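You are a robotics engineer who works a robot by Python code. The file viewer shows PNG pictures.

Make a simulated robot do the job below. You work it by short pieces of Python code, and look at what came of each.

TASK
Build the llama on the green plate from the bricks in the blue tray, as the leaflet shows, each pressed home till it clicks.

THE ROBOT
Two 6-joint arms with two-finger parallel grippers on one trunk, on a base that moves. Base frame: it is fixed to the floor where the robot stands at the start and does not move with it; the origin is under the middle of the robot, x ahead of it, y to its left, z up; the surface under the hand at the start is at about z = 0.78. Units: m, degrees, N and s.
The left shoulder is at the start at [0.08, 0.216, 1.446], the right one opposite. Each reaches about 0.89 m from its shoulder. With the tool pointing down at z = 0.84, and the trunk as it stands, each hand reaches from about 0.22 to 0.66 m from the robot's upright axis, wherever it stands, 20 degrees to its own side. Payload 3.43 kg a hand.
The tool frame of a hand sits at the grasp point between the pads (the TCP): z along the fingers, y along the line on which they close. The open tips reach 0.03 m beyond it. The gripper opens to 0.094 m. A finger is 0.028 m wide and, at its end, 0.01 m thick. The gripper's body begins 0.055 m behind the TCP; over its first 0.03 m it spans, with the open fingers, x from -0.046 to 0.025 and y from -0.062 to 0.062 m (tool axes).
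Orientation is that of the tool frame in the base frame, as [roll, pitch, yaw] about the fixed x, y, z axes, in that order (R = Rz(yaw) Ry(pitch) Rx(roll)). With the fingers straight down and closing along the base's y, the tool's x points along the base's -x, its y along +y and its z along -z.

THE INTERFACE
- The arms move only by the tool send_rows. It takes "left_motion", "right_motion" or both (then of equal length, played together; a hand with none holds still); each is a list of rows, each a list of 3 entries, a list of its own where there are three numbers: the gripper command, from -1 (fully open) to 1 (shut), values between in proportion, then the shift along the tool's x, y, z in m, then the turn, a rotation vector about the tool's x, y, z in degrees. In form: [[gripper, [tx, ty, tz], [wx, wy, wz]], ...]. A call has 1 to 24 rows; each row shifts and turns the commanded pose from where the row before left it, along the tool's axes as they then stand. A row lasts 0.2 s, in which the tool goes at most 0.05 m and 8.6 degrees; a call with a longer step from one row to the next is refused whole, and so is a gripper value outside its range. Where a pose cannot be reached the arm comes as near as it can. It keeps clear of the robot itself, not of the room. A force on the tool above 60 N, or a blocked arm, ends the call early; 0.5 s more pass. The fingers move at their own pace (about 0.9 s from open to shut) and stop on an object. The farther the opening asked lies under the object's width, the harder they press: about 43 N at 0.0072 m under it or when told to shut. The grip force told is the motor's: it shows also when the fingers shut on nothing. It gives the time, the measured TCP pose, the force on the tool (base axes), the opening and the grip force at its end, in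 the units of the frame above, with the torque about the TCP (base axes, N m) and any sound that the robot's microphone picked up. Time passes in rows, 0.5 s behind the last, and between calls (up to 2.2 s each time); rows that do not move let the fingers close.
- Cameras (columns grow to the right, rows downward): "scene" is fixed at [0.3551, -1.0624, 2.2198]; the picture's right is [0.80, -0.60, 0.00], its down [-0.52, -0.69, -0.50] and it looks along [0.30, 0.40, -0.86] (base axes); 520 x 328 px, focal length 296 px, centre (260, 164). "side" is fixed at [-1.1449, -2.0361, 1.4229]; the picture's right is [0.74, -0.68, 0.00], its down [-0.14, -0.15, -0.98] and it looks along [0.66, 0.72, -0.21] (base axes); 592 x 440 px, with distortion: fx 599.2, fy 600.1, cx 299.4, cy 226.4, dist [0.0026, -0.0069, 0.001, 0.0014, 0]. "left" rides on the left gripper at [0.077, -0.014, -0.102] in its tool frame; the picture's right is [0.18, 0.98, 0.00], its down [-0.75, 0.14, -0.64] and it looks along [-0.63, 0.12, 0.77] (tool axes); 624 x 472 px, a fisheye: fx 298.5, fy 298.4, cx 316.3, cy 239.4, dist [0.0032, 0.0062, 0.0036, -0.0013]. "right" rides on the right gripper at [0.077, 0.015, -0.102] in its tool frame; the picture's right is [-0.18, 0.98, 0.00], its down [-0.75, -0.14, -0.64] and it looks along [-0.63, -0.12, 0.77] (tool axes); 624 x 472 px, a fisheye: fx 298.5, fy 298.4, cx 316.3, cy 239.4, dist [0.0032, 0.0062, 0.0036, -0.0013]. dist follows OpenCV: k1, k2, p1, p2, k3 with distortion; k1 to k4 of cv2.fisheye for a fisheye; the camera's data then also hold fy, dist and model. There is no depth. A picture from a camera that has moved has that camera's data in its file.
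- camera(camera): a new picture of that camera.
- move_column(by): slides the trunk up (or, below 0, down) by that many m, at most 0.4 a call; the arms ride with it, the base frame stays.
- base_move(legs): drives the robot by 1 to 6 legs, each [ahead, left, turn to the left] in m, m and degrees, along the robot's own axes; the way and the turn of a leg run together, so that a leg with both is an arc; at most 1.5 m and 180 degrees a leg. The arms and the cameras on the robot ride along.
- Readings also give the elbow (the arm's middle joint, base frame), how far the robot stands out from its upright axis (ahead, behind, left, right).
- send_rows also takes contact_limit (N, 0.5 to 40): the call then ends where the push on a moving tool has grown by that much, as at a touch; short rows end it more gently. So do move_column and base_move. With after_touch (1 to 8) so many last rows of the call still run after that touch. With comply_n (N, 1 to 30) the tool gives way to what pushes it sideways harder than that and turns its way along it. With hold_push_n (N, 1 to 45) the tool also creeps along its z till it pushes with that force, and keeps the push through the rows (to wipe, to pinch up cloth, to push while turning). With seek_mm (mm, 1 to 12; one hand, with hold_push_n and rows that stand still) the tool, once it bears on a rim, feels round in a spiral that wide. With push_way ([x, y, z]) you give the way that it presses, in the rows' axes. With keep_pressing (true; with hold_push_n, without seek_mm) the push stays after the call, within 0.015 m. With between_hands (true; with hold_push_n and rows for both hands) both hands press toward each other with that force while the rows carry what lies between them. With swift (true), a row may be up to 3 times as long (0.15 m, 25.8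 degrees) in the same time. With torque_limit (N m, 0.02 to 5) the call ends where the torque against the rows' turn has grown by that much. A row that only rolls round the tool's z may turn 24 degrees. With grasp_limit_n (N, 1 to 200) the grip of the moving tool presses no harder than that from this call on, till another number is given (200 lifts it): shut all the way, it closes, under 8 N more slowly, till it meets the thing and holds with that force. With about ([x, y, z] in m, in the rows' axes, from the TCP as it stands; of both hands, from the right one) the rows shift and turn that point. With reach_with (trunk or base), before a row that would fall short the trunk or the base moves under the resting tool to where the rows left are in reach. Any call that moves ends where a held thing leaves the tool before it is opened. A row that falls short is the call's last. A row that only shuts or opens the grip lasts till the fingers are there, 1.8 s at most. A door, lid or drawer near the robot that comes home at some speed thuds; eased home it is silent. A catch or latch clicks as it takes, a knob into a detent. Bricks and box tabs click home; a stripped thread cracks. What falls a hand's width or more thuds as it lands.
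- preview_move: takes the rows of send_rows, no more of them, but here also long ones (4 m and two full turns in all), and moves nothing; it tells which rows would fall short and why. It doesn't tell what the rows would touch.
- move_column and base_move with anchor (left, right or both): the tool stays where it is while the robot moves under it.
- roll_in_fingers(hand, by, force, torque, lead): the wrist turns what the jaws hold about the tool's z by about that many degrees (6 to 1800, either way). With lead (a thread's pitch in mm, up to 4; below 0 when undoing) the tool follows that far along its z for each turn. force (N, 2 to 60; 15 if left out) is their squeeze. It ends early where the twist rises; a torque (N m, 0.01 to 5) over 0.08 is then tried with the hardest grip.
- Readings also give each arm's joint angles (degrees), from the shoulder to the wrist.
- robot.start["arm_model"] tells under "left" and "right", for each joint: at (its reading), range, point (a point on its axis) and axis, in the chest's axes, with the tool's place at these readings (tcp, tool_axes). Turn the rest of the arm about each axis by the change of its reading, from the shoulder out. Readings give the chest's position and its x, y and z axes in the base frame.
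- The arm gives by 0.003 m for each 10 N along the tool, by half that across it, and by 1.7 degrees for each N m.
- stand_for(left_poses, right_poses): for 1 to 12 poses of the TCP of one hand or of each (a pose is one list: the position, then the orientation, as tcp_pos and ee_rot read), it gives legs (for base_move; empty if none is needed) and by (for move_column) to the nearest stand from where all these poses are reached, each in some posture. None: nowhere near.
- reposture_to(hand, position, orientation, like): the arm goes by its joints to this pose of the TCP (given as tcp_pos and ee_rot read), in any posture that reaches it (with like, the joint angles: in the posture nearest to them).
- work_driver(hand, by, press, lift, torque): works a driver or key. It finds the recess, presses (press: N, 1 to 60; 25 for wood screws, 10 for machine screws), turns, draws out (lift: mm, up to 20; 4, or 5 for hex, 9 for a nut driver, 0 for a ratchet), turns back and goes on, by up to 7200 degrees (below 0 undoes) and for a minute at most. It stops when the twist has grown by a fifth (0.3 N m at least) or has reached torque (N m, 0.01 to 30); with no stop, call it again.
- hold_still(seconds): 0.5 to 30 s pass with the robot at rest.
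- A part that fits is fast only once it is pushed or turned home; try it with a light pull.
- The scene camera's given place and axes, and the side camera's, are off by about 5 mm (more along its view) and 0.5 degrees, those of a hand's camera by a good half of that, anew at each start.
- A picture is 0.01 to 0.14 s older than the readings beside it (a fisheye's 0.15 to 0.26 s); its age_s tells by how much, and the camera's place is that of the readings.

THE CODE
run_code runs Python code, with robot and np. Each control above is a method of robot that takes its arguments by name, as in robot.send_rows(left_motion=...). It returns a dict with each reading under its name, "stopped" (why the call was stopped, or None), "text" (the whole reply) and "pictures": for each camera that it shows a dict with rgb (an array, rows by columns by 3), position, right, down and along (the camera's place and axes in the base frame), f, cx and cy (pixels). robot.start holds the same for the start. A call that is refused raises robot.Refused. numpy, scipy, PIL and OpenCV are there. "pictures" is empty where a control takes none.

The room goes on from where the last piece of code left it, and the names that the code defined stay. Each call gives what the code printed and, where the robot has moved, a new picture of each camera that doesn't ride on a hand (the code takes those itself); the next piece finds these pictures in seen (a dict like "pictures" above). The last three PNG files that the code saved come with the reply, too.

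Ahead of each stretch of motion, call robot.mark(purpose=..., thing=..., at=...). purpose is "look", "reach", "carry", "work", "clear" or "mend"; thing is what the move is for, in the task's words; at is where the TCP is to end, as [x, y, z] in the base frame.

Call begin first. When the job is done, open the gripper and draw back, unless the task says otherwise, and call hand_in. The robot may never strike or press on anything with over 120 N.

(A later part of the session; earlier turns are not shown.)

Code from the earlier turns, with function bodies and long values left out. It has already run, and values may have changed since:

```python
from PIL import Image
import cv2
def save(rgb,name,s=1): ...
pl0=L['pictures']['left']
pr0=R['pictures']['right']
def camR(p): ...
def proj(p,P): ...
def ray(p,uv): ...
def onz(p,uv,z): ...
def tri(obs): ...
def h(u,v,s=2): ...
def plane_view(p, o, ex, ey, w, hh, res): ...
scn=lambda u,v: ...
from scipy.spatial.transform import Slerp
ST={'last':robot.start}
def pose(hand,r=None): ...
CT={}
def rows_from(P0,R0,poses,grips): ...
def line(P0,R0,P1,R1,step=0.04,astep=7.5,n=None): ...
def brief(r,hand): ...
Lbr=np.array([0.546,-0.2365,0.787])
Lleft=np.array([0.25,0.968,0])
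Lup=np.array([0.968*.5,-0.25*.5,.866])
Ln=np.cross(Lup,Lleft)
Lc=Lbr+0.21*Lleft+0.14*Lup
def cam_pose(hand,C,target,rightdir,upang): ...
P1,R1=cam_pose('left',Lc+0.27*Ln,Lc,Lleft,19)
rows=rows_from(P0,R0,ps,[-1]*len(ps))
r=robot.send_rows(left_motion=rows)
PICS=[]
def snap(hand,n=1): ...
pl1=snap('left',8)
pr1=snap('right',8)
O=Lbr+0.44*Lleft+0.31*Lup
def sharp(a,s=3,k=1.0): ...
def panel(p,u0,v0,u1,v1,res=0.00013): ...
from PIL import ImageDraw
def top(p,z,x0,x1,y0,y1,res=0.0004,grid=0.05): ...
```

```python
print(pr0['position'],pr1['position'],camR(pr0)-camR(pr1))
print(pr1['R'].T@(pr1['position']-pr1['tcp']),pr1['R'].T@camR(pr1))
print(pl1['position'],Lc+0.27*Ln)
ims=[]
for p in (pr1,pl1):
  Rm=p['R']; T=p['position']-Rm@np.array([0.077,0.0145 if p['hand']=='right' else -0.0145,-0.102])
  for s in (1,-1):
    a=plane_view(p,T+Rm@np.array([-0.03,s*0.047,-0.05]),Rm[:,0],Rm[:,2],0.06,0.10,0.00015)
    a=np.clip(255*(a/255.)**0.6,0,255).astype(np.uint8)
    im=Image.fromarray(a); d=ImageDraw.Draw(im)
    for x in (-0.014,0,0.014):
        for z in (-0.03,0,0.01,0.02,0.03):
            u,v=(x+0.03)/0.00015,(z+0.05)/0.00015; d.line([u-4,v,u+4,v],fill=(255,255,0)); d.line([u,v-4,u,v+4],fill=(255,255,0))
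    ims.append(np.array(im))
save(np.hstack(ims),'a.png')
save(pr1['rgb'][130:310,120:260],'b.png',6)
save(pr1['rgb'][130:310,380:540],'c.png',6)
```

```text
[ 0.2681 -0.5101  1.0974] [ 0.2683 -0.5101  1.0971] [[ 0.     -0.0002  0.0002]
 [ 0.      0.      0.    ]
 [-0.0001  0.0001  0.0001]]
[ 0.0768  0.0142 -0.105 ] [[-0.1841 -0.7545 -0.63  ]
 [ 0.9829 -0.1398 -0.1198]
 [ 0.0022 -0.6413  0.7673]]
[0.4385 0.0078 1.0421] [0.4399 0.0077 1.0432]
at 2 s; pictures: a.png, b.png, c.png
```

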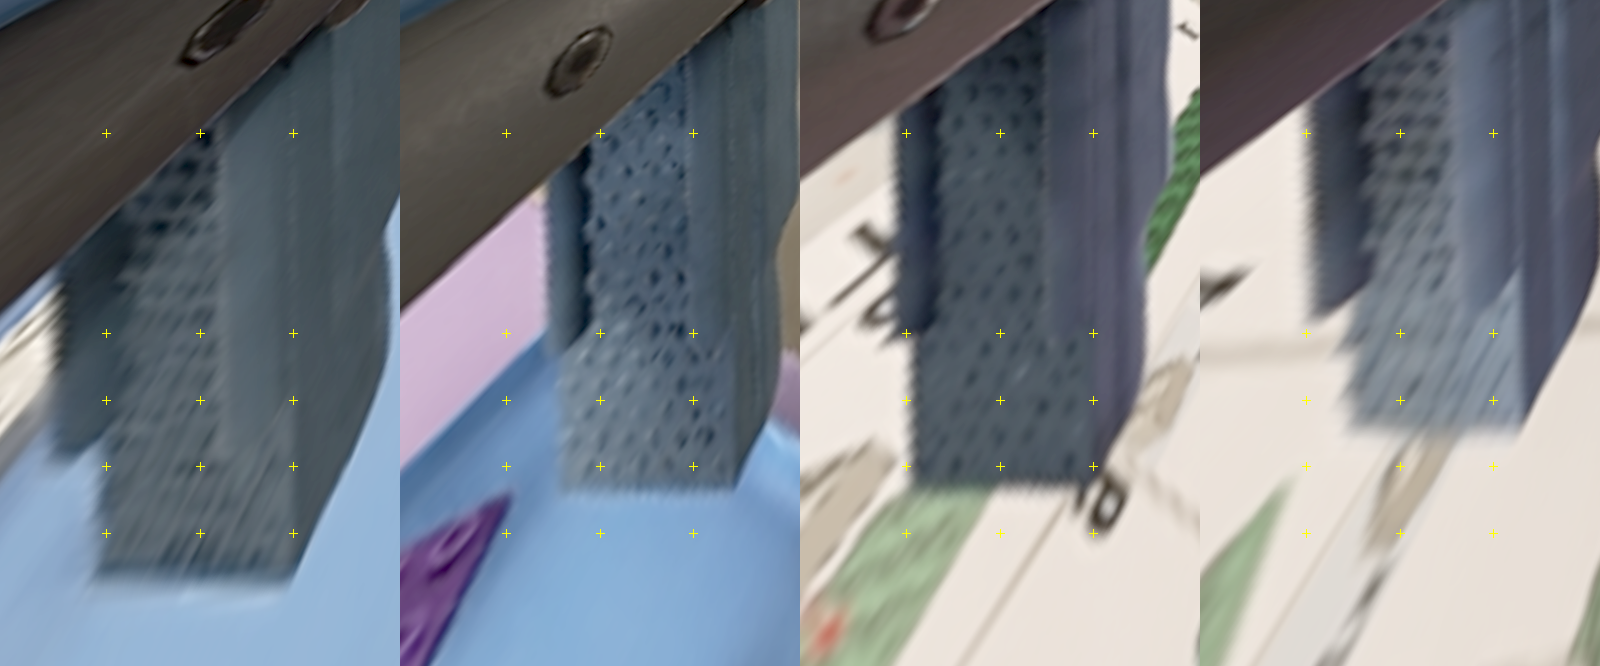

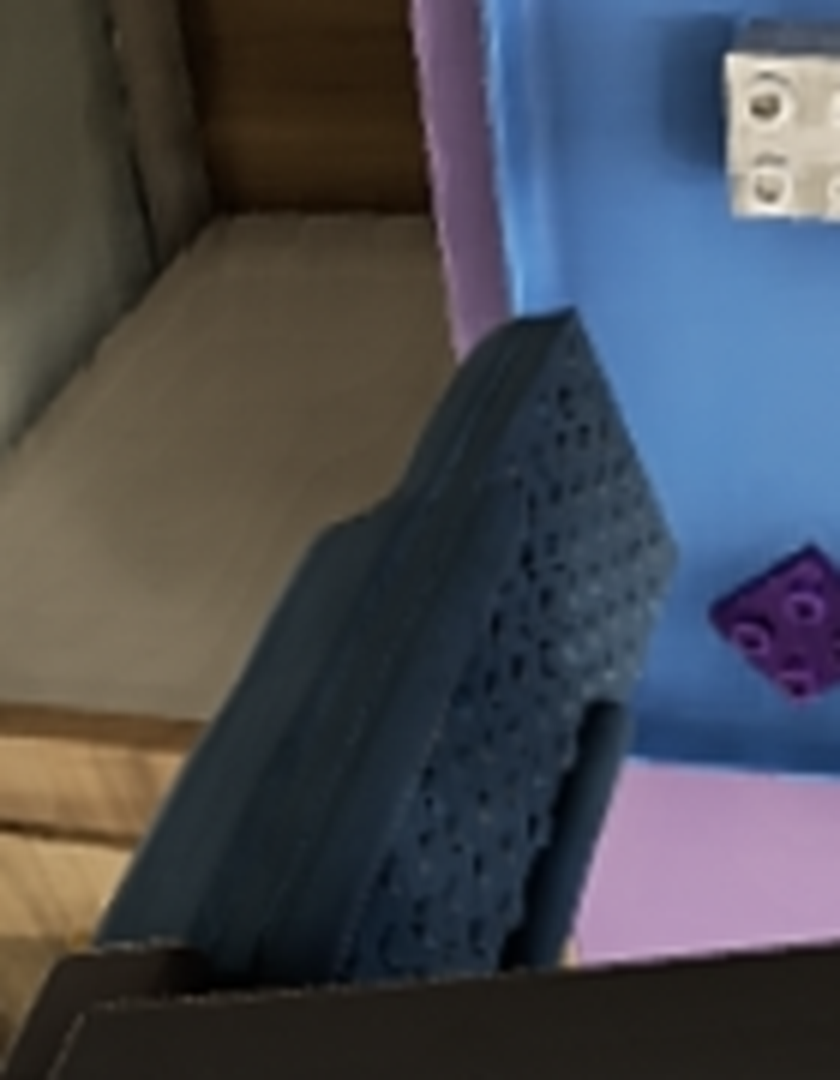

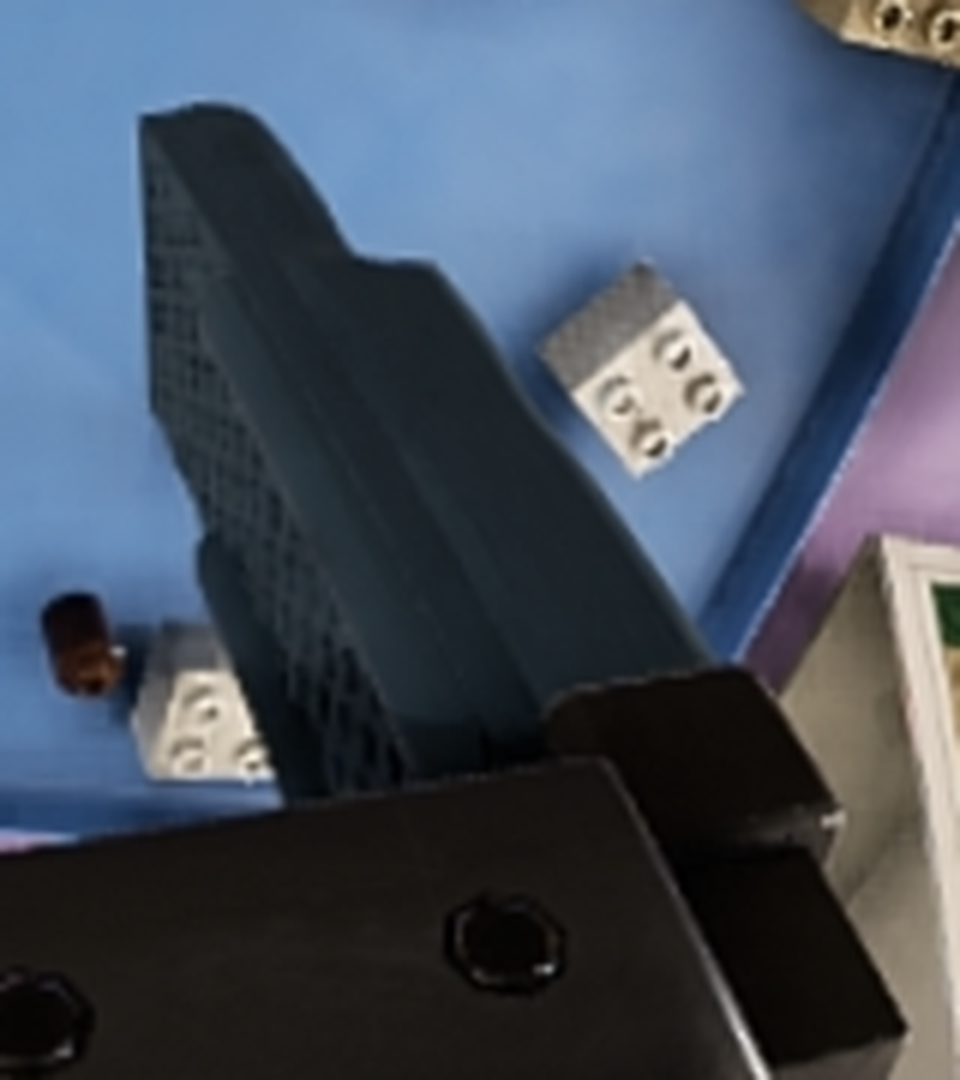

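```python
def cr(u,v,x0,y0,s): return ((u+.5)/s-.5+x0,(v+.5)/s-.5+y0)
tipuv=np.array([cr(574,307,120,130,6),cr(680,552,120,130,6),cr(139,116,380,130,6),cr(149,408,380,130,6)])
d=ray(pr1,tipuv)@pr1['R']; c=CT['right'][0]
for zt in (0.025,0.03,0.035):
    Q=c+d*((zt-c[2])/d[:,2])[:,None]; print(zt,Q.tolist())
    print('  width',Q[2:,1].mean()-Q[:2,1].mean(),'fw',Q[0,0]-Q[1,0],Q[2,0]-Q[3,0],'ctr',Q.mean(0))
a=np.hstack([np.array(Image.fromarray(pl0['rgb'][145:245,170:250]).resize((640,800),Image.LANCZOS)),np.array(Image.fromarray(pl0['rgb'][170:270,380:460]).resize((640,800),Image.LANCZOS))])
save(a,'a.png')
```

```text
0.025 [[0.01785319850608537, -0.04956727827953672, 0.024999999999999994], [-0.008766399354751944, -0.04920828459869962, 0.024999999999999994], [0.017663128030140154, 0.04457058904847717, 0.024999999999999994], [-0.010211237885300109, 0.04460411111691918, 0.024999999999999994]]
  width 0.09397513152181634 fw 0.026619597860837313 0.027874365915440263 ctr [ 0.0041 -0.0024  0.025 ]
0.03 [[0.015584649138895512, -0.052021283456006595, 0.03], [-0.012059100806971257, -0.051648477991510566, 0.03], [0.015387265965168033, 0.04573840767296153, 0.03], [-0.013559527494835966, 0.045773219456464925, 0.03]]
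  width 0.09759069428847181 fw 0.02764374994586677 0.028946793460004 ctr [ 0.0013 -0.003   0.03  ]
0.035 [[0.013316099771705656, -0.05447528863247647, 0.035], [-0.015351802259190556, -0.05408867138432151, 0.035], [0.013111403900195912, 0.0469062262974459, 0.035], [-0.01690781710437185, 0.046942327796010694, 0.035]]
  width 0.10120625705512729 fw 0.02866790203089621 0.03001922100456776 ctr [-0.0015 -0.0037  0.035 ]
at 2 s; pictures: a.png
```

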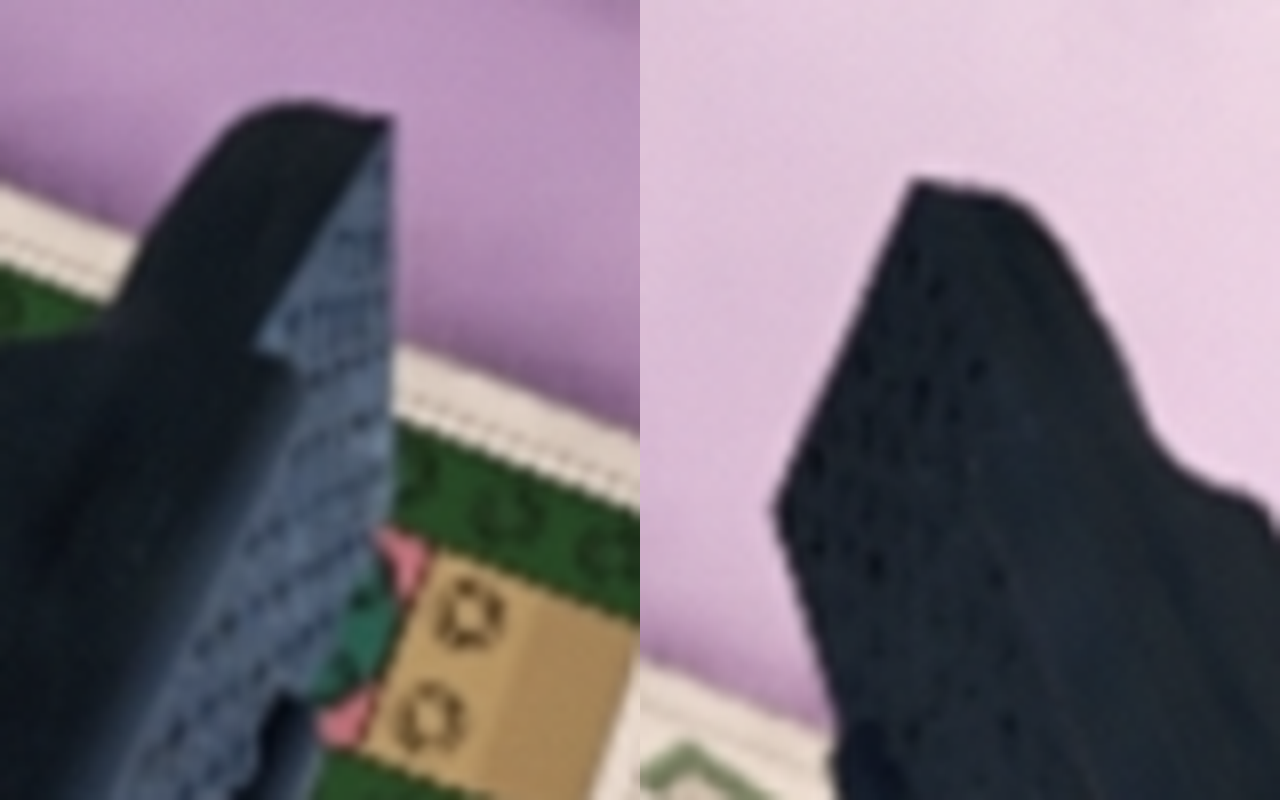

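```python
tipuvL=np.array([cr(394,114,170,145,8),cr(393,510,170,145,8),cr(914-640,176,380,170,8),cr(770-640,510,380,170,8)])
d=ray(pl0,tipuvL)@pose('left',robot.start)[1]; c=CT['left'][0]
for zt in (0.02,0.025,0.03):
    Q=c+d*((zt-c[2])/d[:,2])[:,None]; print(zt,Q.round(4).tolist())
    print('  width',Q[2:,1].mean()-Q[:2,1].mean(),'fw',Q[0,0]-Q[1,0],Q[2,0]-Q[3,0],'ctr',Q.mean(0))
open('bk.py','w').write('''
import numpy as np, cv2
from scipy.spatial.transform import Rotation as Rot
from scipy.ndimage import map_coordinates
from scipy.optimize import least_squares
from PIL import Image, ImageDraw
DIM=dict(p=0.016,gap=0.0001,H=0.0192,h=0.0064,ro=0.0047,ri=0.003,sh=0.0045,hb=0.0048)
def Rz(a): return Rot.from_euler('z',a,degrees=True).as_matrix()
def mk(kind,nx,ny,hk,x,y,z,yaw): return dict(kind=kind,nx=nx,ny=ny,hk=hk,t=np.array([x,y,z],float),R=Rz(yaw))
def yawof(o): return np.degrees(np.arctan2(o['R'][1,0],o['R'][0,0]))
def studs(o):
    p=DIM['p']; S=[((i-(o['nx']-1)/2)*p,(j-(o['ny']-1)/2)*p) for i in range(o['nx']) for j in range(o['ny'])]
    if o['kind']=='slope': S=[s for s in S if s[0]>0]
    return np.array(S)
def half(o): return o['nx']*DIM['p']/2-DIM['gap'],o['ny']*DIM['p']/2-DIM['gap'],DIM[o['hk']]
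# object origin: middle of the top face
def edges(o,C,ds=0.0015,inner=True,bottom=True):
    a,b,H=half(o); c=o['R'].T@(C-o['t']); P=[];T=[];K=[]
    def seg(A,B,k):
        A=np.array(A,float);B=np.array(B,float);L=np.linalg.norm(B-A);n=max(1,int((L-0.002)/ds))
        for s in (np.linspace(0.0012,L-0.0012,n) if n>1 else [L/2]): P.append(A+(B-A)*s/L);T.append((B-A)/L);K.append(k)
    def circ(x,y,z,r,k):
        n=max(10,int(2*np.pi*r/ds))
        for t in np.arange(n)*2*np.pi/n: P.append([x+r*np.cos(t),y+r*np.sin(t),z]);T.append([-np.sin(t),np.cos(t),0]);K.append(k)
    def sil(x,y,z0,z1,r,k):
        v=c[:2]-[x,y];D=np.linalg.norm(v)
        if D>r*1.5:
            for s in (1,-1):
                t=np.arctan2(v[1],v[0])+s*np.arccos(r/D);seg([x+r*np.cos(t),y+r*np.sin(t),z0],[x+r*np.cos(t),y+r*np.sin(t),z1],k)
    if o['kind']=='round':
        circ(0,0,0,a,0); sil(0,0,0,-H,a,1)
        if bottom: circ(0,0,-H,a,2)
    else:
        cs=[(a,b),(-a,b),(-a,-b),(a,-b)]
        if bottom:
            for i in range(4): seg(cs[i]+(-H,),cs[(i+1)%4]+(-H,),2)
        if o['kind']=='slope':
            lip=-H+DIM.get('lip',0.0034)
            ct=[(a,b),(0,b),(0,-b),(a,-b)]
            for i in range(4): seg(ct[i]+(0,),ct[(i+1)%4]+(0,),0)
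            for s in (1,-1): seg((a,s*b,0),(a,s*b,-H),1); seg((0,s*b,0),(-a,s*b,lip),1)
            seg((-a,b,lip),(-a,-b,lip),1)
        else:
            for i in range(4): seg(cs[i]+(0,),cs[(i+1)%4]+(0,),0); seg(cs[i]+(0,),cs[i]+(-H,),1)
    for x,y in studs(o):
        circ(x,y,DIM['sh'],DIM['ro'],3)
        if inner: circ(x,y,DIM['sh'],DIM['ri'],4)
        circ(x,y,0,DIM['ro'],5); sil(x,y,0,DIM['sh'],DIM['ro'],6)
    return np.array(P),np.array(T),np.array(K)
def inside(o,X,e=0.00008):
    q=(X-o['t'])@o['R']
    if o['kind']=='occ': return np.all(np.abs(q)<o['half'],-1)
    a,b,H=half(o); zin=(q[...,2]<-e)&(q[...,2]>-H+e)
    if o['kind']=='round': m=zin&(np.hypot(q[...,0],q[...,1])<a-e)
    else: m=zin&(np.abs(q[...,0])<a-e)&(np.abs(q[...,1])<b-e)
    if o['kind']=='slope': m&=q[...,2]<q[...,0]/a*(H-DIM.get('lip',0.0034))-e
    zs=(q[...,2]>=-e)&(q[...,2]<DIM['sh']-e)&(np.abs(q[...,0])<a)&(np.abs(q[...,1])<b)
    if o['kind']=='slope': zs&=q[...,0]>0
    p=DIM['p']; u=(q[...,0]+o['nx']*p/2)%p-p/2; v=(q[...,1]+o['ny']*p/2)%p-p/2
    return m|(zs&(np.hypot(u,v)<DIM['ro']-e))
SS=np.r_[np.arange(0.0003,0.008,0.0004),np.arange(0.008,0.05,0.001),np.arange(0.05,0.45,0.002)]
def visible(W,C,occ):
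    d=C-W; L=np.linalg.norm(d,axis=1); d/=L[:,None]; s=SS[SS<L.max()-0.03]
    X=W[:,None]+d[:,None]*s[None,:,None]; v=np.ones(len(W),bool)
    for o in occ: v&=~inside(o,X).any(1)
    return v
''')
exec(open('bk.py').read())
zt=0.803
OB=dict(G=mk('box',8,4,'hb',0.469,-0.131,0.785,-104),
 W1=mk('box',2,2,'H',0.299,-0.557,zt,9),W2=mk('box',2,2,'H',0.283,-0.610,zt,6),W3=mk('box',2,2,'H',0.478,-0.327,zt,40),W4=mk('box',2,2,'H',0.554,-0.422,zt,-12),
 L6=mk('box',6,2,'H',0.389,-0.569,zt,-106),SL=mk('slope',2,2,'H',0.502,-0.560,zt,82),PU=mk('box',2,2,'h',0.497,-0.640,zt-0.0128,23),
 PK=mk('box',3,2,'h',0.531,-0.368,zt-0.0128,-12),TE=mk('round',2,2,'H',0.493,-0.412,zt,0),HD=mk('box',3,2,'H',0.388,-0.268,zt,-102),
 E1=mk('round',1,1,'H',0.533,-0.456,zt,0),E2=mk('round',1,1,'H',0.610,-0.340,zt,0),OR=mk('box',3,2,'h',0.326,-0.499,zt-0.0128,-105),GY=mk('box',2,2,'H',0.365,-0.375,zt,-19))
def finger_occ(p,w):
    Rm=p['R'];T=p['tcp']; out=[]
    for s in (1,-1):
        out.append(dict(kind='occ',R=Rm,t=T+Rm@[0,s*(w/2+0.0075),-0.015],half=np.array([0.0155,0.0075,0.0465])))
        out.append(dict(kind='occ',R=Rm,t=T+Rm@[0,s*(w/2+0.009),-0.03],half=np.array([0.0155,0.012,0.037])))
    out.append(dict(kind='occ',R=Rm,t=T+Rm@[-0.01,0,-0.075],half=np.array([0.036,0.066,0.0215])))
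    return out
def overlay(p,objs,occ=(),box=None,s=6,kinds=(0,1,2,3),pad=12,gam=1):
    pts=[]
    for o in objs:
        P,T,K=edges(o,p['position'],0.001); m=np.isin(K,kinds); W=P[m]@o['R'].T+o['t']
        W=W[visible(W,p['position'],list(objs)+list(occ))]; pts.append(proj(p,W))
    A=np.vstack(pts)
    if box is None: box=(max(0,int(A[:,0].min())-pad),max(0,int(A[:,1].min())-pad),min(624,int(A[:,0].max())+pad),min(472,int(A[:,1].max())+pad))
    x0,y0,x1,y1=box
    a=(255*(p['rgb'][y0:y1,x0:x1]/255.)**gam).astype(np.uint8)
    im=Image.fromarray(a).resize((int((x1-x0)*s),int((y1-y0)*s)),Image.BICUBIC); d=ImageDraw.Draw(im)
    for i,A in enumerate(pts):
        for u,v in A:
            u=(u-x0+.5)*s-.5;v=(v-y0+.5)*s-.5; d.rectangle([u-.5,v-.5,u+.6,v+.6],fill=[(255,0,0),(255,255,0),(0,255,255),(255,0,255)][i%4])
    return np.array(im)
def match(p,o,occ,win=2.0,kinds=(0,1,2,3,4),thr=6):
    P,T,K=edges(o,p['position']); m=np.isin(K,kinds); P,T,K=P[m],T[m],K[m]
    W=P@o['R'].T+o['t']; v=visible(W,p['position'],[o]+list(occ)); P,T,K,W=P[v],T[v],K[v],W[v]
    uv=proj(p,W); tt=proj(p,W+1e-4*T@o['R'].T)-uv; tt/=np.linalg.norm(tt,axis=1)[:,None]+1e-12; n=np.stack([-tt[:,1],tt[:,0]],1)
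    s=np.arange(-win-0.5,win+0.501,0.1); X=uv[:,None]+n[:,None]*s[None,:,None]
    im=p['rgb'].astype(np.float32)
    if len(uv)==0: return P,uv,n,np.zeros(0),K
    I=np.stack([map_coordinates(im[...,c],[X[...,1],X[...,0]],order=3,mode='nearest') for c in range(3)],-1)
    g=np.linalg.norm(I[:,10:]-I[:,:-10],axis=-1)/np.sqrt(3); sc_=s[5:-5]
    k=np.argmax(g*np.exp(-0.5*(sc_/(win*1.5))**2)[None],1); ar=np.arange(len(k))
    for _ in range(8):
        up=g[ar,np.minimum(k+1,len(sc_)-1)]>g[ar,k]; dn=g[ar,np.maximum(k-1,0)]>g[ar,k]; k=k+up.astype(int)-(dn&~up).astype(int)
    gm=g[ar,k]; ok=(k>0)&(k<len(sc_)-1)&(gm>thr)&(uv[:,0]>3)&(uv[:,1]>3)&(uv[:,0]<620)&(uv[:,1]<468)&(np.hypot(uv[:,0]-316,uv[:,1]-239)<330)
    return P[ok],(uv+n*sc_[k][:,None])[ok],n[ok],np.minimum(gm[ok]/25,1),K[ok]
def fit(o,views,dof='xyza',wins=(3,2,1.5,1.2),kinds=(0,1,2,3,4),thr=6,verb=True):
    o=dict(o); idx=['xyzrpa'.index(c) for c in dof]
    for win in wins:
        M=[(p,)+match(p,o,occ,win,kinds if win<2.5 else tuple(k for k in kinds if k<3),thr) for p,occ in views]
        def ap(x):
            d=np.zeros(6); d[idx]=x; return o['t']+d[:3]*1e-3,Rot.from_rotvec(d[3:],degrees=True).as_matrix()@o['R']
        def res(x):
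            t,R=ap(x); return np.concatenate([((proj(p,P@R.T+t)-uv)*n).sum(1)*w for p,P,uv,n,w,K in M]+[x*0.03])
        s=least_squares(res,np.zeros(len(idx)),loss='cauchy',f_scale=0.35); o['t'],o['R']=ap(s.x)
    if verb: print('t',o['t'],'rpy',Rot.from_matrix(o['R']).as_euler('xyz',degrees=True).round(2),'n',len(s.fun),'mad',np.median(np.abs(s.fun)).round(2))
    return o
oc=finger_occ(pr1,0.094)
for k in ['W1','W2','W3','L6','OR','GY','HD','SL','PU']:
    print(k,end=' '); OB[k]=fit(OB[k],[(pr1,oc)],'xya',verb=False); fit(OB[k],[(pr1,oc)],'xyza',wins=(1.5,1.2,1.2))
pl0['tcp'],pl0['R']=pose('left',robot.start); pl0['hand']='left'
GL=fit(OB['G'],[(pl0,[])]); GRt=fit(OB['G'],[(pr1,[])])
save(overlay(pr1,[OB[k] for k in ['W1','W2','L6','OR','SL','PU']],s=7),'a.png')
save(overlay(pl0,[GL],s=9,gam=0.7),'b.png')
```

```text
0.02 [[0.0166, -0.0478, 0.02], [-0.0109, -0.0478, 0.02], [0.0162, 0.045, 0.02], [-0.0102, 0.0448, 0.02]]
  width 0.0927199617292904 fw 0.027518940939960636 0.02641335316234942 ctr [ 0.0029 -0.0015  0.02  ]
0.025 [[0.0141, -0.0492, 0.025], [-0.0146, -0.0492, 0.025], [0.0137, 0.0474, 0.025], [-0.0139, 0.0473, 0.025]]
  width 0.09656378205208943 fw 0.02865977256320658 0.027508351281256463 ctr [-0.0002 -0.0009  0.025 ]
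0.03 [[0.0116, -0.0506, 0.03], [-0.0182, -0.0506, 0.03], [0.0111, 0.0499, 0.03], [-0.0175, 0.0498, 0.03]]
  width 0.10040760237488844 fw 0.0298006041864525 0.028603349400163514 ctr [-0.0033 -0.0004  0.03  ]
W1 t [ 0.3001 -0.5579  0.8036] rpy [0.   0.   9.95] n 234 mad 0.2
W2 t [ 0.2835 -0.6086  0.8034] rpy [0.   0.   6.68] n 203 mad 0.11
W3 t [ 0.4795 -0.3239  0.8004] rpy [ 0.    0.   40.41] n 103 mad 0.12
L6 t [ 0.3887 -0.5676  0.8032] rpy [   0.      0.   -106.03] n 500 mad 0.2
OR t [ 0.326  -0.4982  0.7898] rpy [   0.      0.   -106.08] n 309 mad 0.22
GY t [ 0.3655 -0.3735  0.7994] rpy [  0.     0.   -20.05] n 209 mad 0.19
HD t [ 0.388  -0.2656  0.802 ] rpy [   0.      0.   -102.25] n 312 mad 0.19
SL t [ 0.4987 -0.5584  0.8102] rpy [ 0.    0.   83.64] n 185 mad 0.27
PU t [ 0.4982 -0.6387  0.7902] rpy [ 0.   0.  22.4] n 177 mad 0.31
t [ 0.4712 -0.1304  0.7918] rpy [   0.      0.   -104.64] n 1101 mad 0.24
t [ 0.4682 -0.1311  0.785 ] rpy [   0.      0.   -104.38] n 1224 mad 0.37
at 2 s; pictures: a.png, b.png
```

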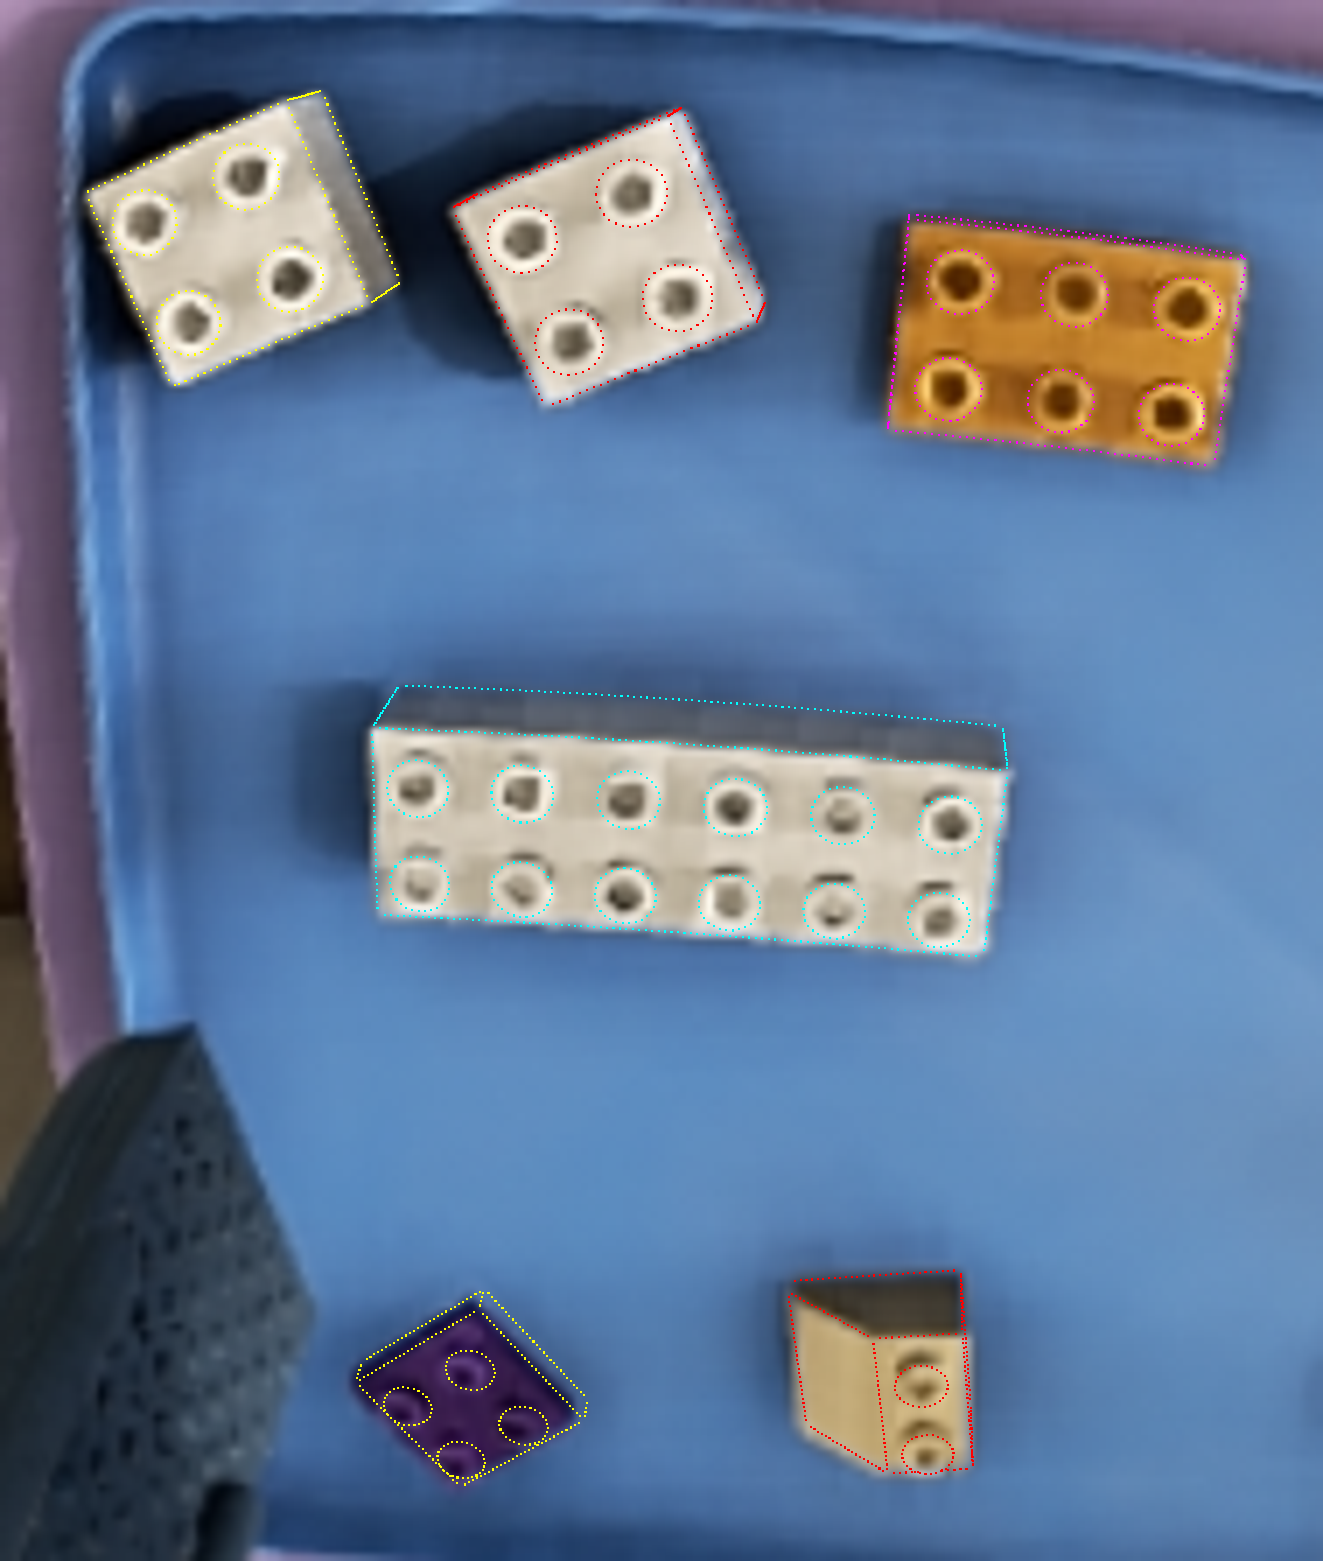

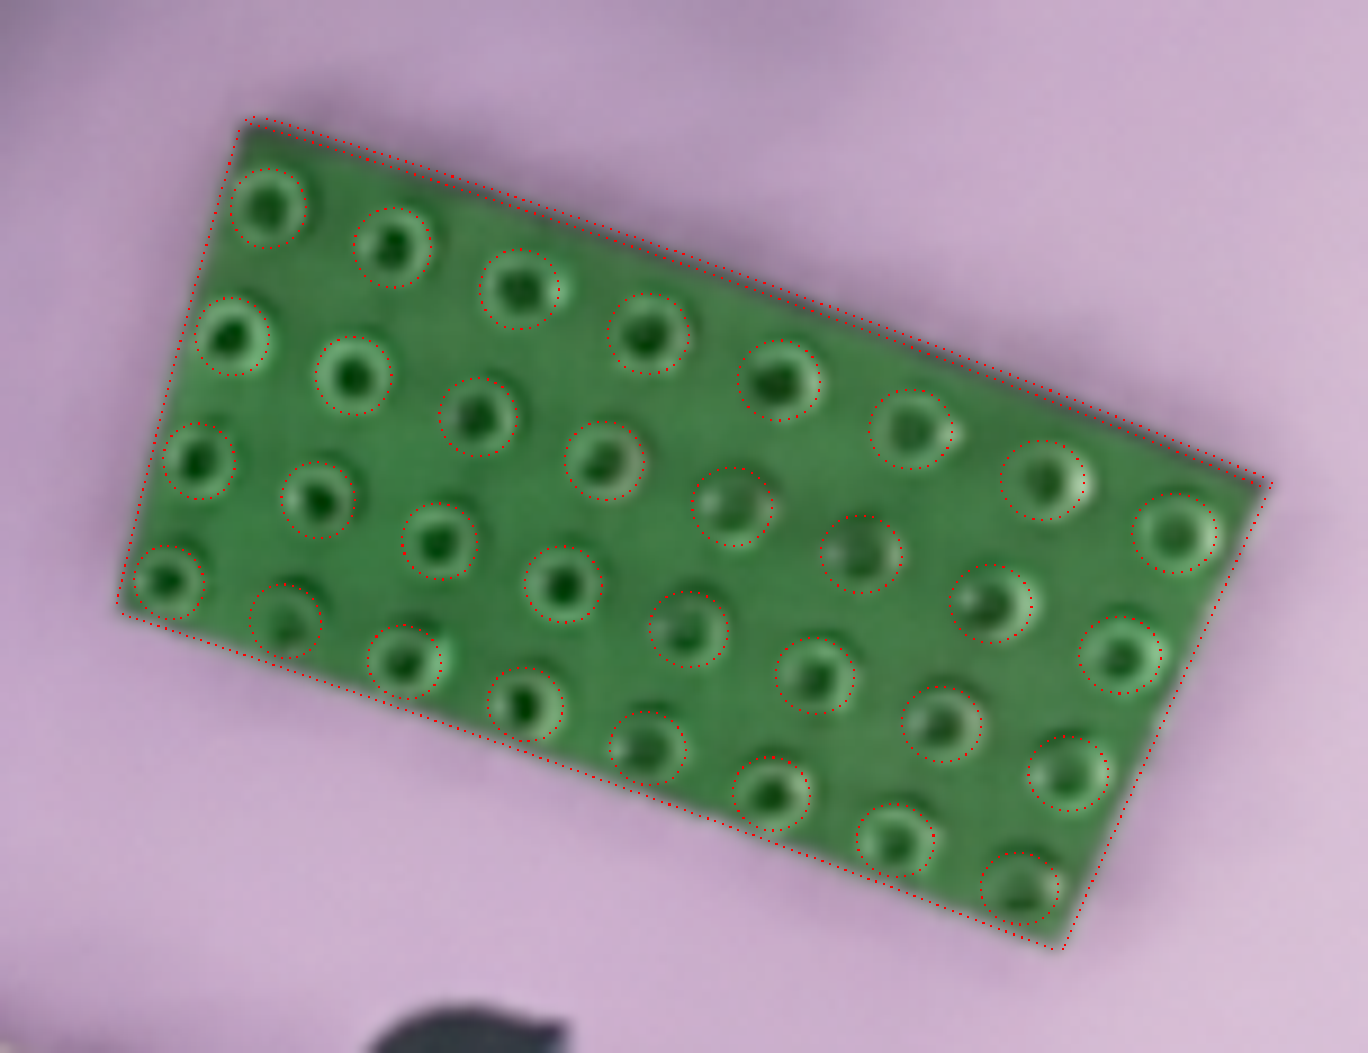

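```python
# camera corrections: shift in tool axes (m), rotation vector in tool axes (deg)
CAL={'right':np.array([-0.0015,0.003,0.0005,0,0,0.]),'left':np.array([0.0002,0.0009,0.005,0,0,0.])}
def cal(p,c=None):
    hd=p['hand']; c=CAL[hd] if c is None else c; q=dict(p)
    Rc=camR(p); Rm=Rc@CT[hd][1].T
    q['position']=p['position']+Rm@c[:3]
    Rn=Rot.from_rotvec(Rm@c[3:],degrees=True).as_matrix()@Rot.from_matrix(Rc).as_matrix()
    q['right'],q['down'],q['along']=Rn.T; return q
cl0,cl1,cr1=cal(pl0),cal(pl1),cal(pr1)
fit(OB['G'],[(cl0,[])]); OB['G']=fit(OB['G'],[(cl0,[]),(cr1,[])])
for k in ['W3','HD']:
    print(k); fit(OB[k],[(cl0,[])],'xya'); fit(OB[k],[(cr1,[])],'xya'); OB[k]=fit(OB[k],[(cl0,[]),(cr1,[])],'xyza')
OB['PK']['t'][:2]=[0.530,-0.368]
for k,df in [('PK','xya'),('W4','xya'),('TE','xy'),('E2','xy'),('E1','xy')]:
    print(k,end=' '); OB[k]=fit(OB[k],[(cl0,[])],df,wins=(4,3,2,1.5))
save(overlay(cl0,[OB[k] for k in ['PK','W3','W4','TE','E1','E2']],s=8),'a.png')
def Rdown(psi): return Rz(psi)@np.diag([-1.,1,-1])
def gw(w): return float(np.clip(1-2*w/0.094,-1,1))
def smooth_path(P0,R0,via,R1,step=0.04,astep=7.8,rad=0.03,ra=(0,1),n=None,ease=True):
    pts=[np.array(P0,float)]+[np.array(v,float) for v in via]; D=[pts[0]]
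    for i in range(1,len(pts)-1):
        a,b,c=pts[i-1],pts[i],pts[i+1]; r1=min(rad,np.linalg.norm(b-a)*0.5); r2=min(rad,np.linalg.norm(c-b)*0.5)
        A=b+(a-b)/np.linalg.norm(a-b)*r1; B=b+(c-b)/np.linalg.norm(c-b)*r2
        D+=[(1-t)**2*A+2*t*(1-t)*b+t*t*B for t in np.linspace(0,1,12)]
    D.append(pts[-1]); D=np.array(D); S=np.r_[0,np.cumsum(np.linalg.norm(np.diff(D,axis=0),axis=1))]+np.arange(len(D))*1e-12; L=S[-1]
    sl=Slerp([0,1],Rot.from_matrix([R0,R1])); ang=np.degrees(Rot.from_matrix(R0.T@R1).magnitude())
    u=np.linspace(0,1,400); fr=np.clip((u-ra[0])/(ra[1]-ra[0]),0,1)
    v=np.minimum(step,0.008+0.9*np.minimum(u,1-u)*L) if ease else np.full(400,step)
    cost=np.r_[0,np.cumsum(np.maximum(np.diff(u)*L/v[1:],np.diff(fr)*ang/astep))]
    n=n or max(1,int(np.ceil(cost[-1]))); uu=np.interp(np.arange(1,n+1)/n*cost[-1],cost,u)
    return [(np.array([np.interp(x*L,S,D[:,i]) for i in range(3)]),sl(float(np.interp(x,u,fr))).as_matrix()) for x in uu]
tg=np.array([0.469,-0.131,0.84]); hdg=np.radians(-42); el=np.radians(18)
C=tg-0.30*np.array([np.cos(hdg)*np.cos(el),np.sin(hdg)*np.cos(el),-np.sin(el)])
PL,RL=cam_pose('left',C,tg,np.array([-np.sin(hdg),np.cos(hdg),0]),10)
print(C,PL,Rot.from_matrix(RL).as_euler('xyz',degrees=True))
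P0,R0=pose('left'); psl=smooth_path(P0,R0,[PL+[0.07,0,0.085],PL],RL,rad=0.08)
Q0,S0=pose('right'); PH=np.r_[OB['W3']['t'][:2],0.875]
psr=smooth_path(Q0,S0,[PH+[0,0,0.04],PH],Rdown(yawof(OB['W3'])),n=len(psl),ra=(0,0.9))
rl=rows_from(P0,R0,psl,[-1]*len(psl)); rr=rows_from(Q0,S0,psr,[gw(0.042)]*len(psr))
print(len(rl),robot.preview_move(left_motion=rl,right_motion=rr)['text'])
print([round(np.linalg.norm(x[1]),3) for x in rr],[round(np.linalg.norm(x[2]),1) for x in rr])
```

```text
t [ 0.471  -0.1295  0.7867] rpy [   0.      0.   -104.64] n 1096 mad 0.24
t [ 0.4703 -0.1298  0.7854] rpy [   0.      0.   -104.29] n 2202 mad 0.42
W3
t [ 0.4806 -0.3258  0.803 ] rpy [ 0.    0.   39.94] n 210 mad 0.21
t [ 0.4789 -0.3229  0.803 ] rpy [ 0.    0.   39.99] n 181 mad 0.12
t [ 0.4788 -0.3231  0.8033] rpy [ 0.    0.   39.76] n 350 mad 0.19
HD
t [ 0.3899 -0.2658  0.803 ] rpy [   0.      0.   -102.28] n 282 mad 0.21
t [ 0.3889 -0.2638  0.803 ] rpy [   0.      0.   -102.29] n 314 mad 0.19
t [ 0.3891 -0.2637  0.8029] rpy [   0.      0.   -102.42] n 543 mad 0.3
PK t [ 0.5288 -0.3638  0.7902] rpy [  0.     0.   -13.08] n 298 mad 0.32
W4 t [ 0.5594 -0.4243  0.803 ] rpy [  0.     0.   -12.39] n 249 mad 0.22
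TE t [ 0.4943 -0.4092  0.803 ] rpy [0. 0. 0.] n 168 mad 0.33
E2 t [ 0.6091 -0.3372  0.803 ] rpy [0. 0. 0.] n 72 mad 0.3
E1 t [ 0.5355 -0.4571  0.803 ] rpy [0. 0. 0.] n 91 mad 0.4
[0.257  0.0599 0.9327] [ 0.3504 -0.0241  0.9106] [170.7118  41.253  123.8673]
8 every row is in reach
[np.float64(0.016), np.float64(0.039), np.float64(0.045), np.float64(0.045), np.float64(0.045), np.float64(0.045), np.float64(0.035), np.float64(0.015)] [np.float64(2.5), np.float64(6.0), np.float64(6.9), np.float64(6.9), np.float64(6.9), np.float64(6.9), np.float64(3.6), np.float64(0.0)]
at 2 s; pictures: scene, side, a.png
```

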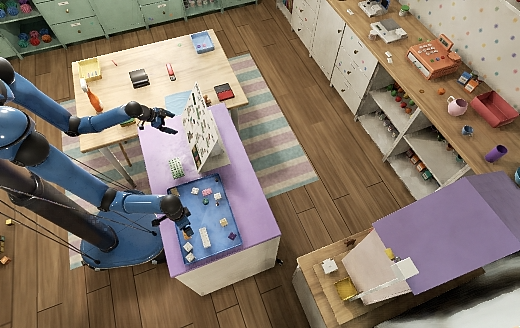

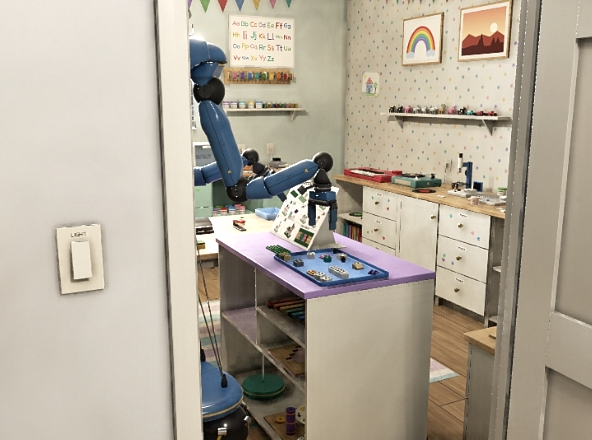

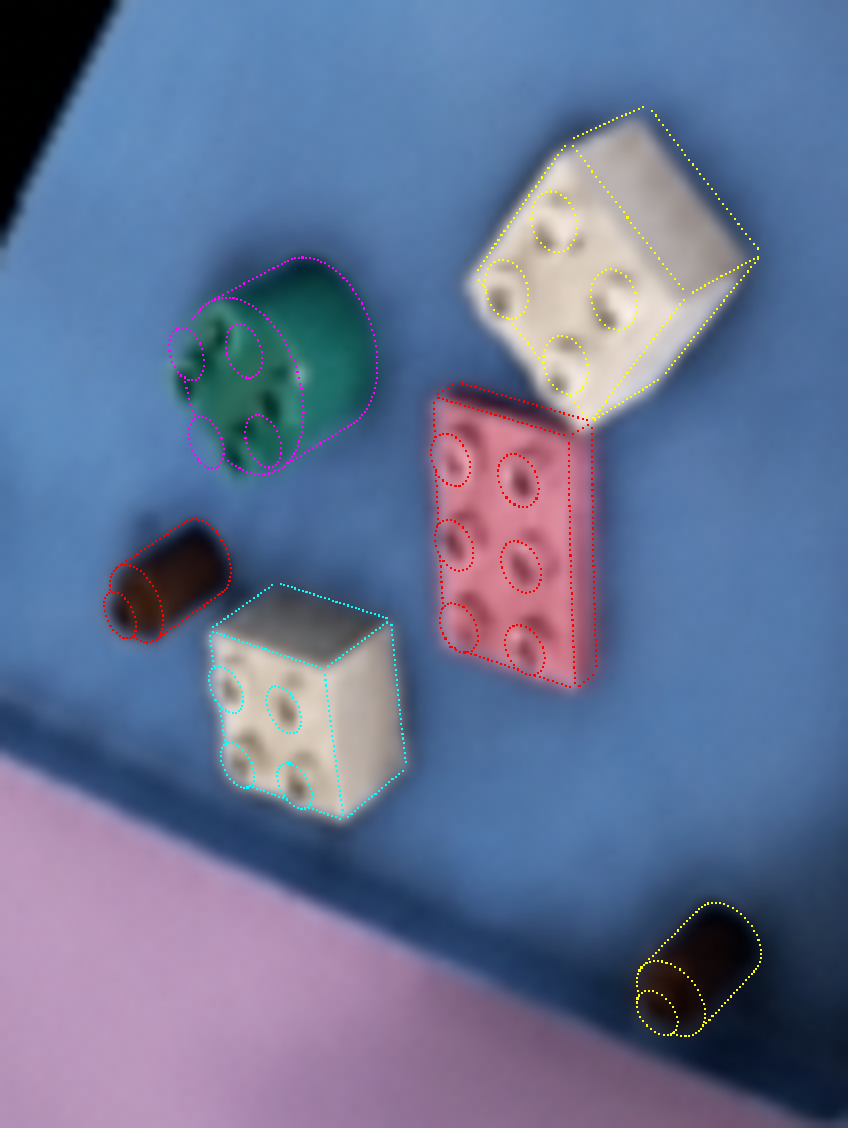

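```python
C=tg-0.32*np.array([np.cos(hdg)*np.cos(el),np.sin(hdg)*np.cos(el),-np.sin(el)])
PL,RL=cam_pose('left',C,tg,np.array([-np.sin(hdg),np.cos(hdg),0]),12)
psl=smooth_path(P0,R0,[PL+[0.07,0,0.08],PL],RL,rad=0.08,n=10)
PH=np.r_[OB['W3']['t'][:2],0.868]
psr=smooth_path(Q0,S0,[PH+[0,0,0.04],PH],Rdown(yawof(OB['W3'])),n=10,ra=(0,0.9))
rl=rows_from(P0,R0,psl,[-1]*len(psl)); rr=rows_from(Q0,S0,psr,[gw(0.042)]*len(psr))
pv=robot.preview_move(left_motion=rl,right_motion=rr)['text']; print(pv)
assert pv.startswith('every row')
robot.mark(purpose='reach',thing='white 2x2 brick (hind leg)',at=PH.tolist())
r=robot.send_rows(left_motion=rl,right_motion=rr); ST['last']=r; print(r['text']); print(PL,PH)
pr2=snap('right',4); pl2=snap('left',4)
for p in (pr2,pl2): print(p['R'].T@(p['position']-p['tcp']),Rot.from_matrix(p['R'].T@camR(p)@CT[p['hand']][1].T).as_rotvec(degrees=True))
save(pr2['rgb'],'r.png',2); save(pl2['rgb'][::-1,::-1],'l.png',2)
save(overlay(cal(pr2),[OB[k] for k in ['W3','PK','TE']],s=5),'a.png')
```

```text
every row is in reach
t: 4.3
left_tcp_pos: [0.3379, -0.0112, 0.9234]
left_ee_rot: [169.7, 43.1, 123.0]
left_wrist_force: [-0.4, 0.3, -0.6]
left_wrist_torque: [0.0, 0.01, -0.02]
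left_width: 0.0941
left_grasp_force: 0.1
left_joint angles: [-40.9, -24.7, 0.0, 115.7, 1.2, -46.9, -12.4]
left_elbow: [-0.0082, 0.2918, 1.0996]
right_tcp_pos: [0.4785, -0.3233, 0.8693]
right_ee_rot: [-179.9, 0.1, -140.3]
right_wrist_force: [0.1, 0.4, -0.3]
right_wrist_torque: [0.0, 0.01, 0.03]
right_width: 0.0422
right_grasp_force: 0.0
right_joint angles: [15.2, 9.2, 0.0, 83.9, 0.1, -93.1, -54.9]
right_elbow: [0.1724, -0.2405, 1.0938]
left joints allow a turn about the tool's z of: [160.0, -180.0]
right joints allow a turn about the tool's z of: [220.0, -110.0]
trunk travel left (down, up): [-0.777, 0.063]
robot x, y, heading: [-0.0009, 0.0008, 0.1]
stands out: [0.529, 0.332, 0.365, 0.383]
chest position: [-0.0001, 0.0003, 1.4456]
chest axes: [[1.0, 0.0, 0.0], [0.0, 1.0, 0.0002], [0.0, -0.0002, 1.0]]
[ 0.3367 -0.0118  0.9212] [ 0.4788 -0.3231  0.868 ]
[ 0.0766  0.0134 -0.1014] [-0.32    0.0066 -0.0064]
[ 0.0756 -0.0159 -0.1007] [ 0.0656 -0.1488 -0.1464]
at 4 s; pictures: scene, side, r.png, l.png, a.png
```

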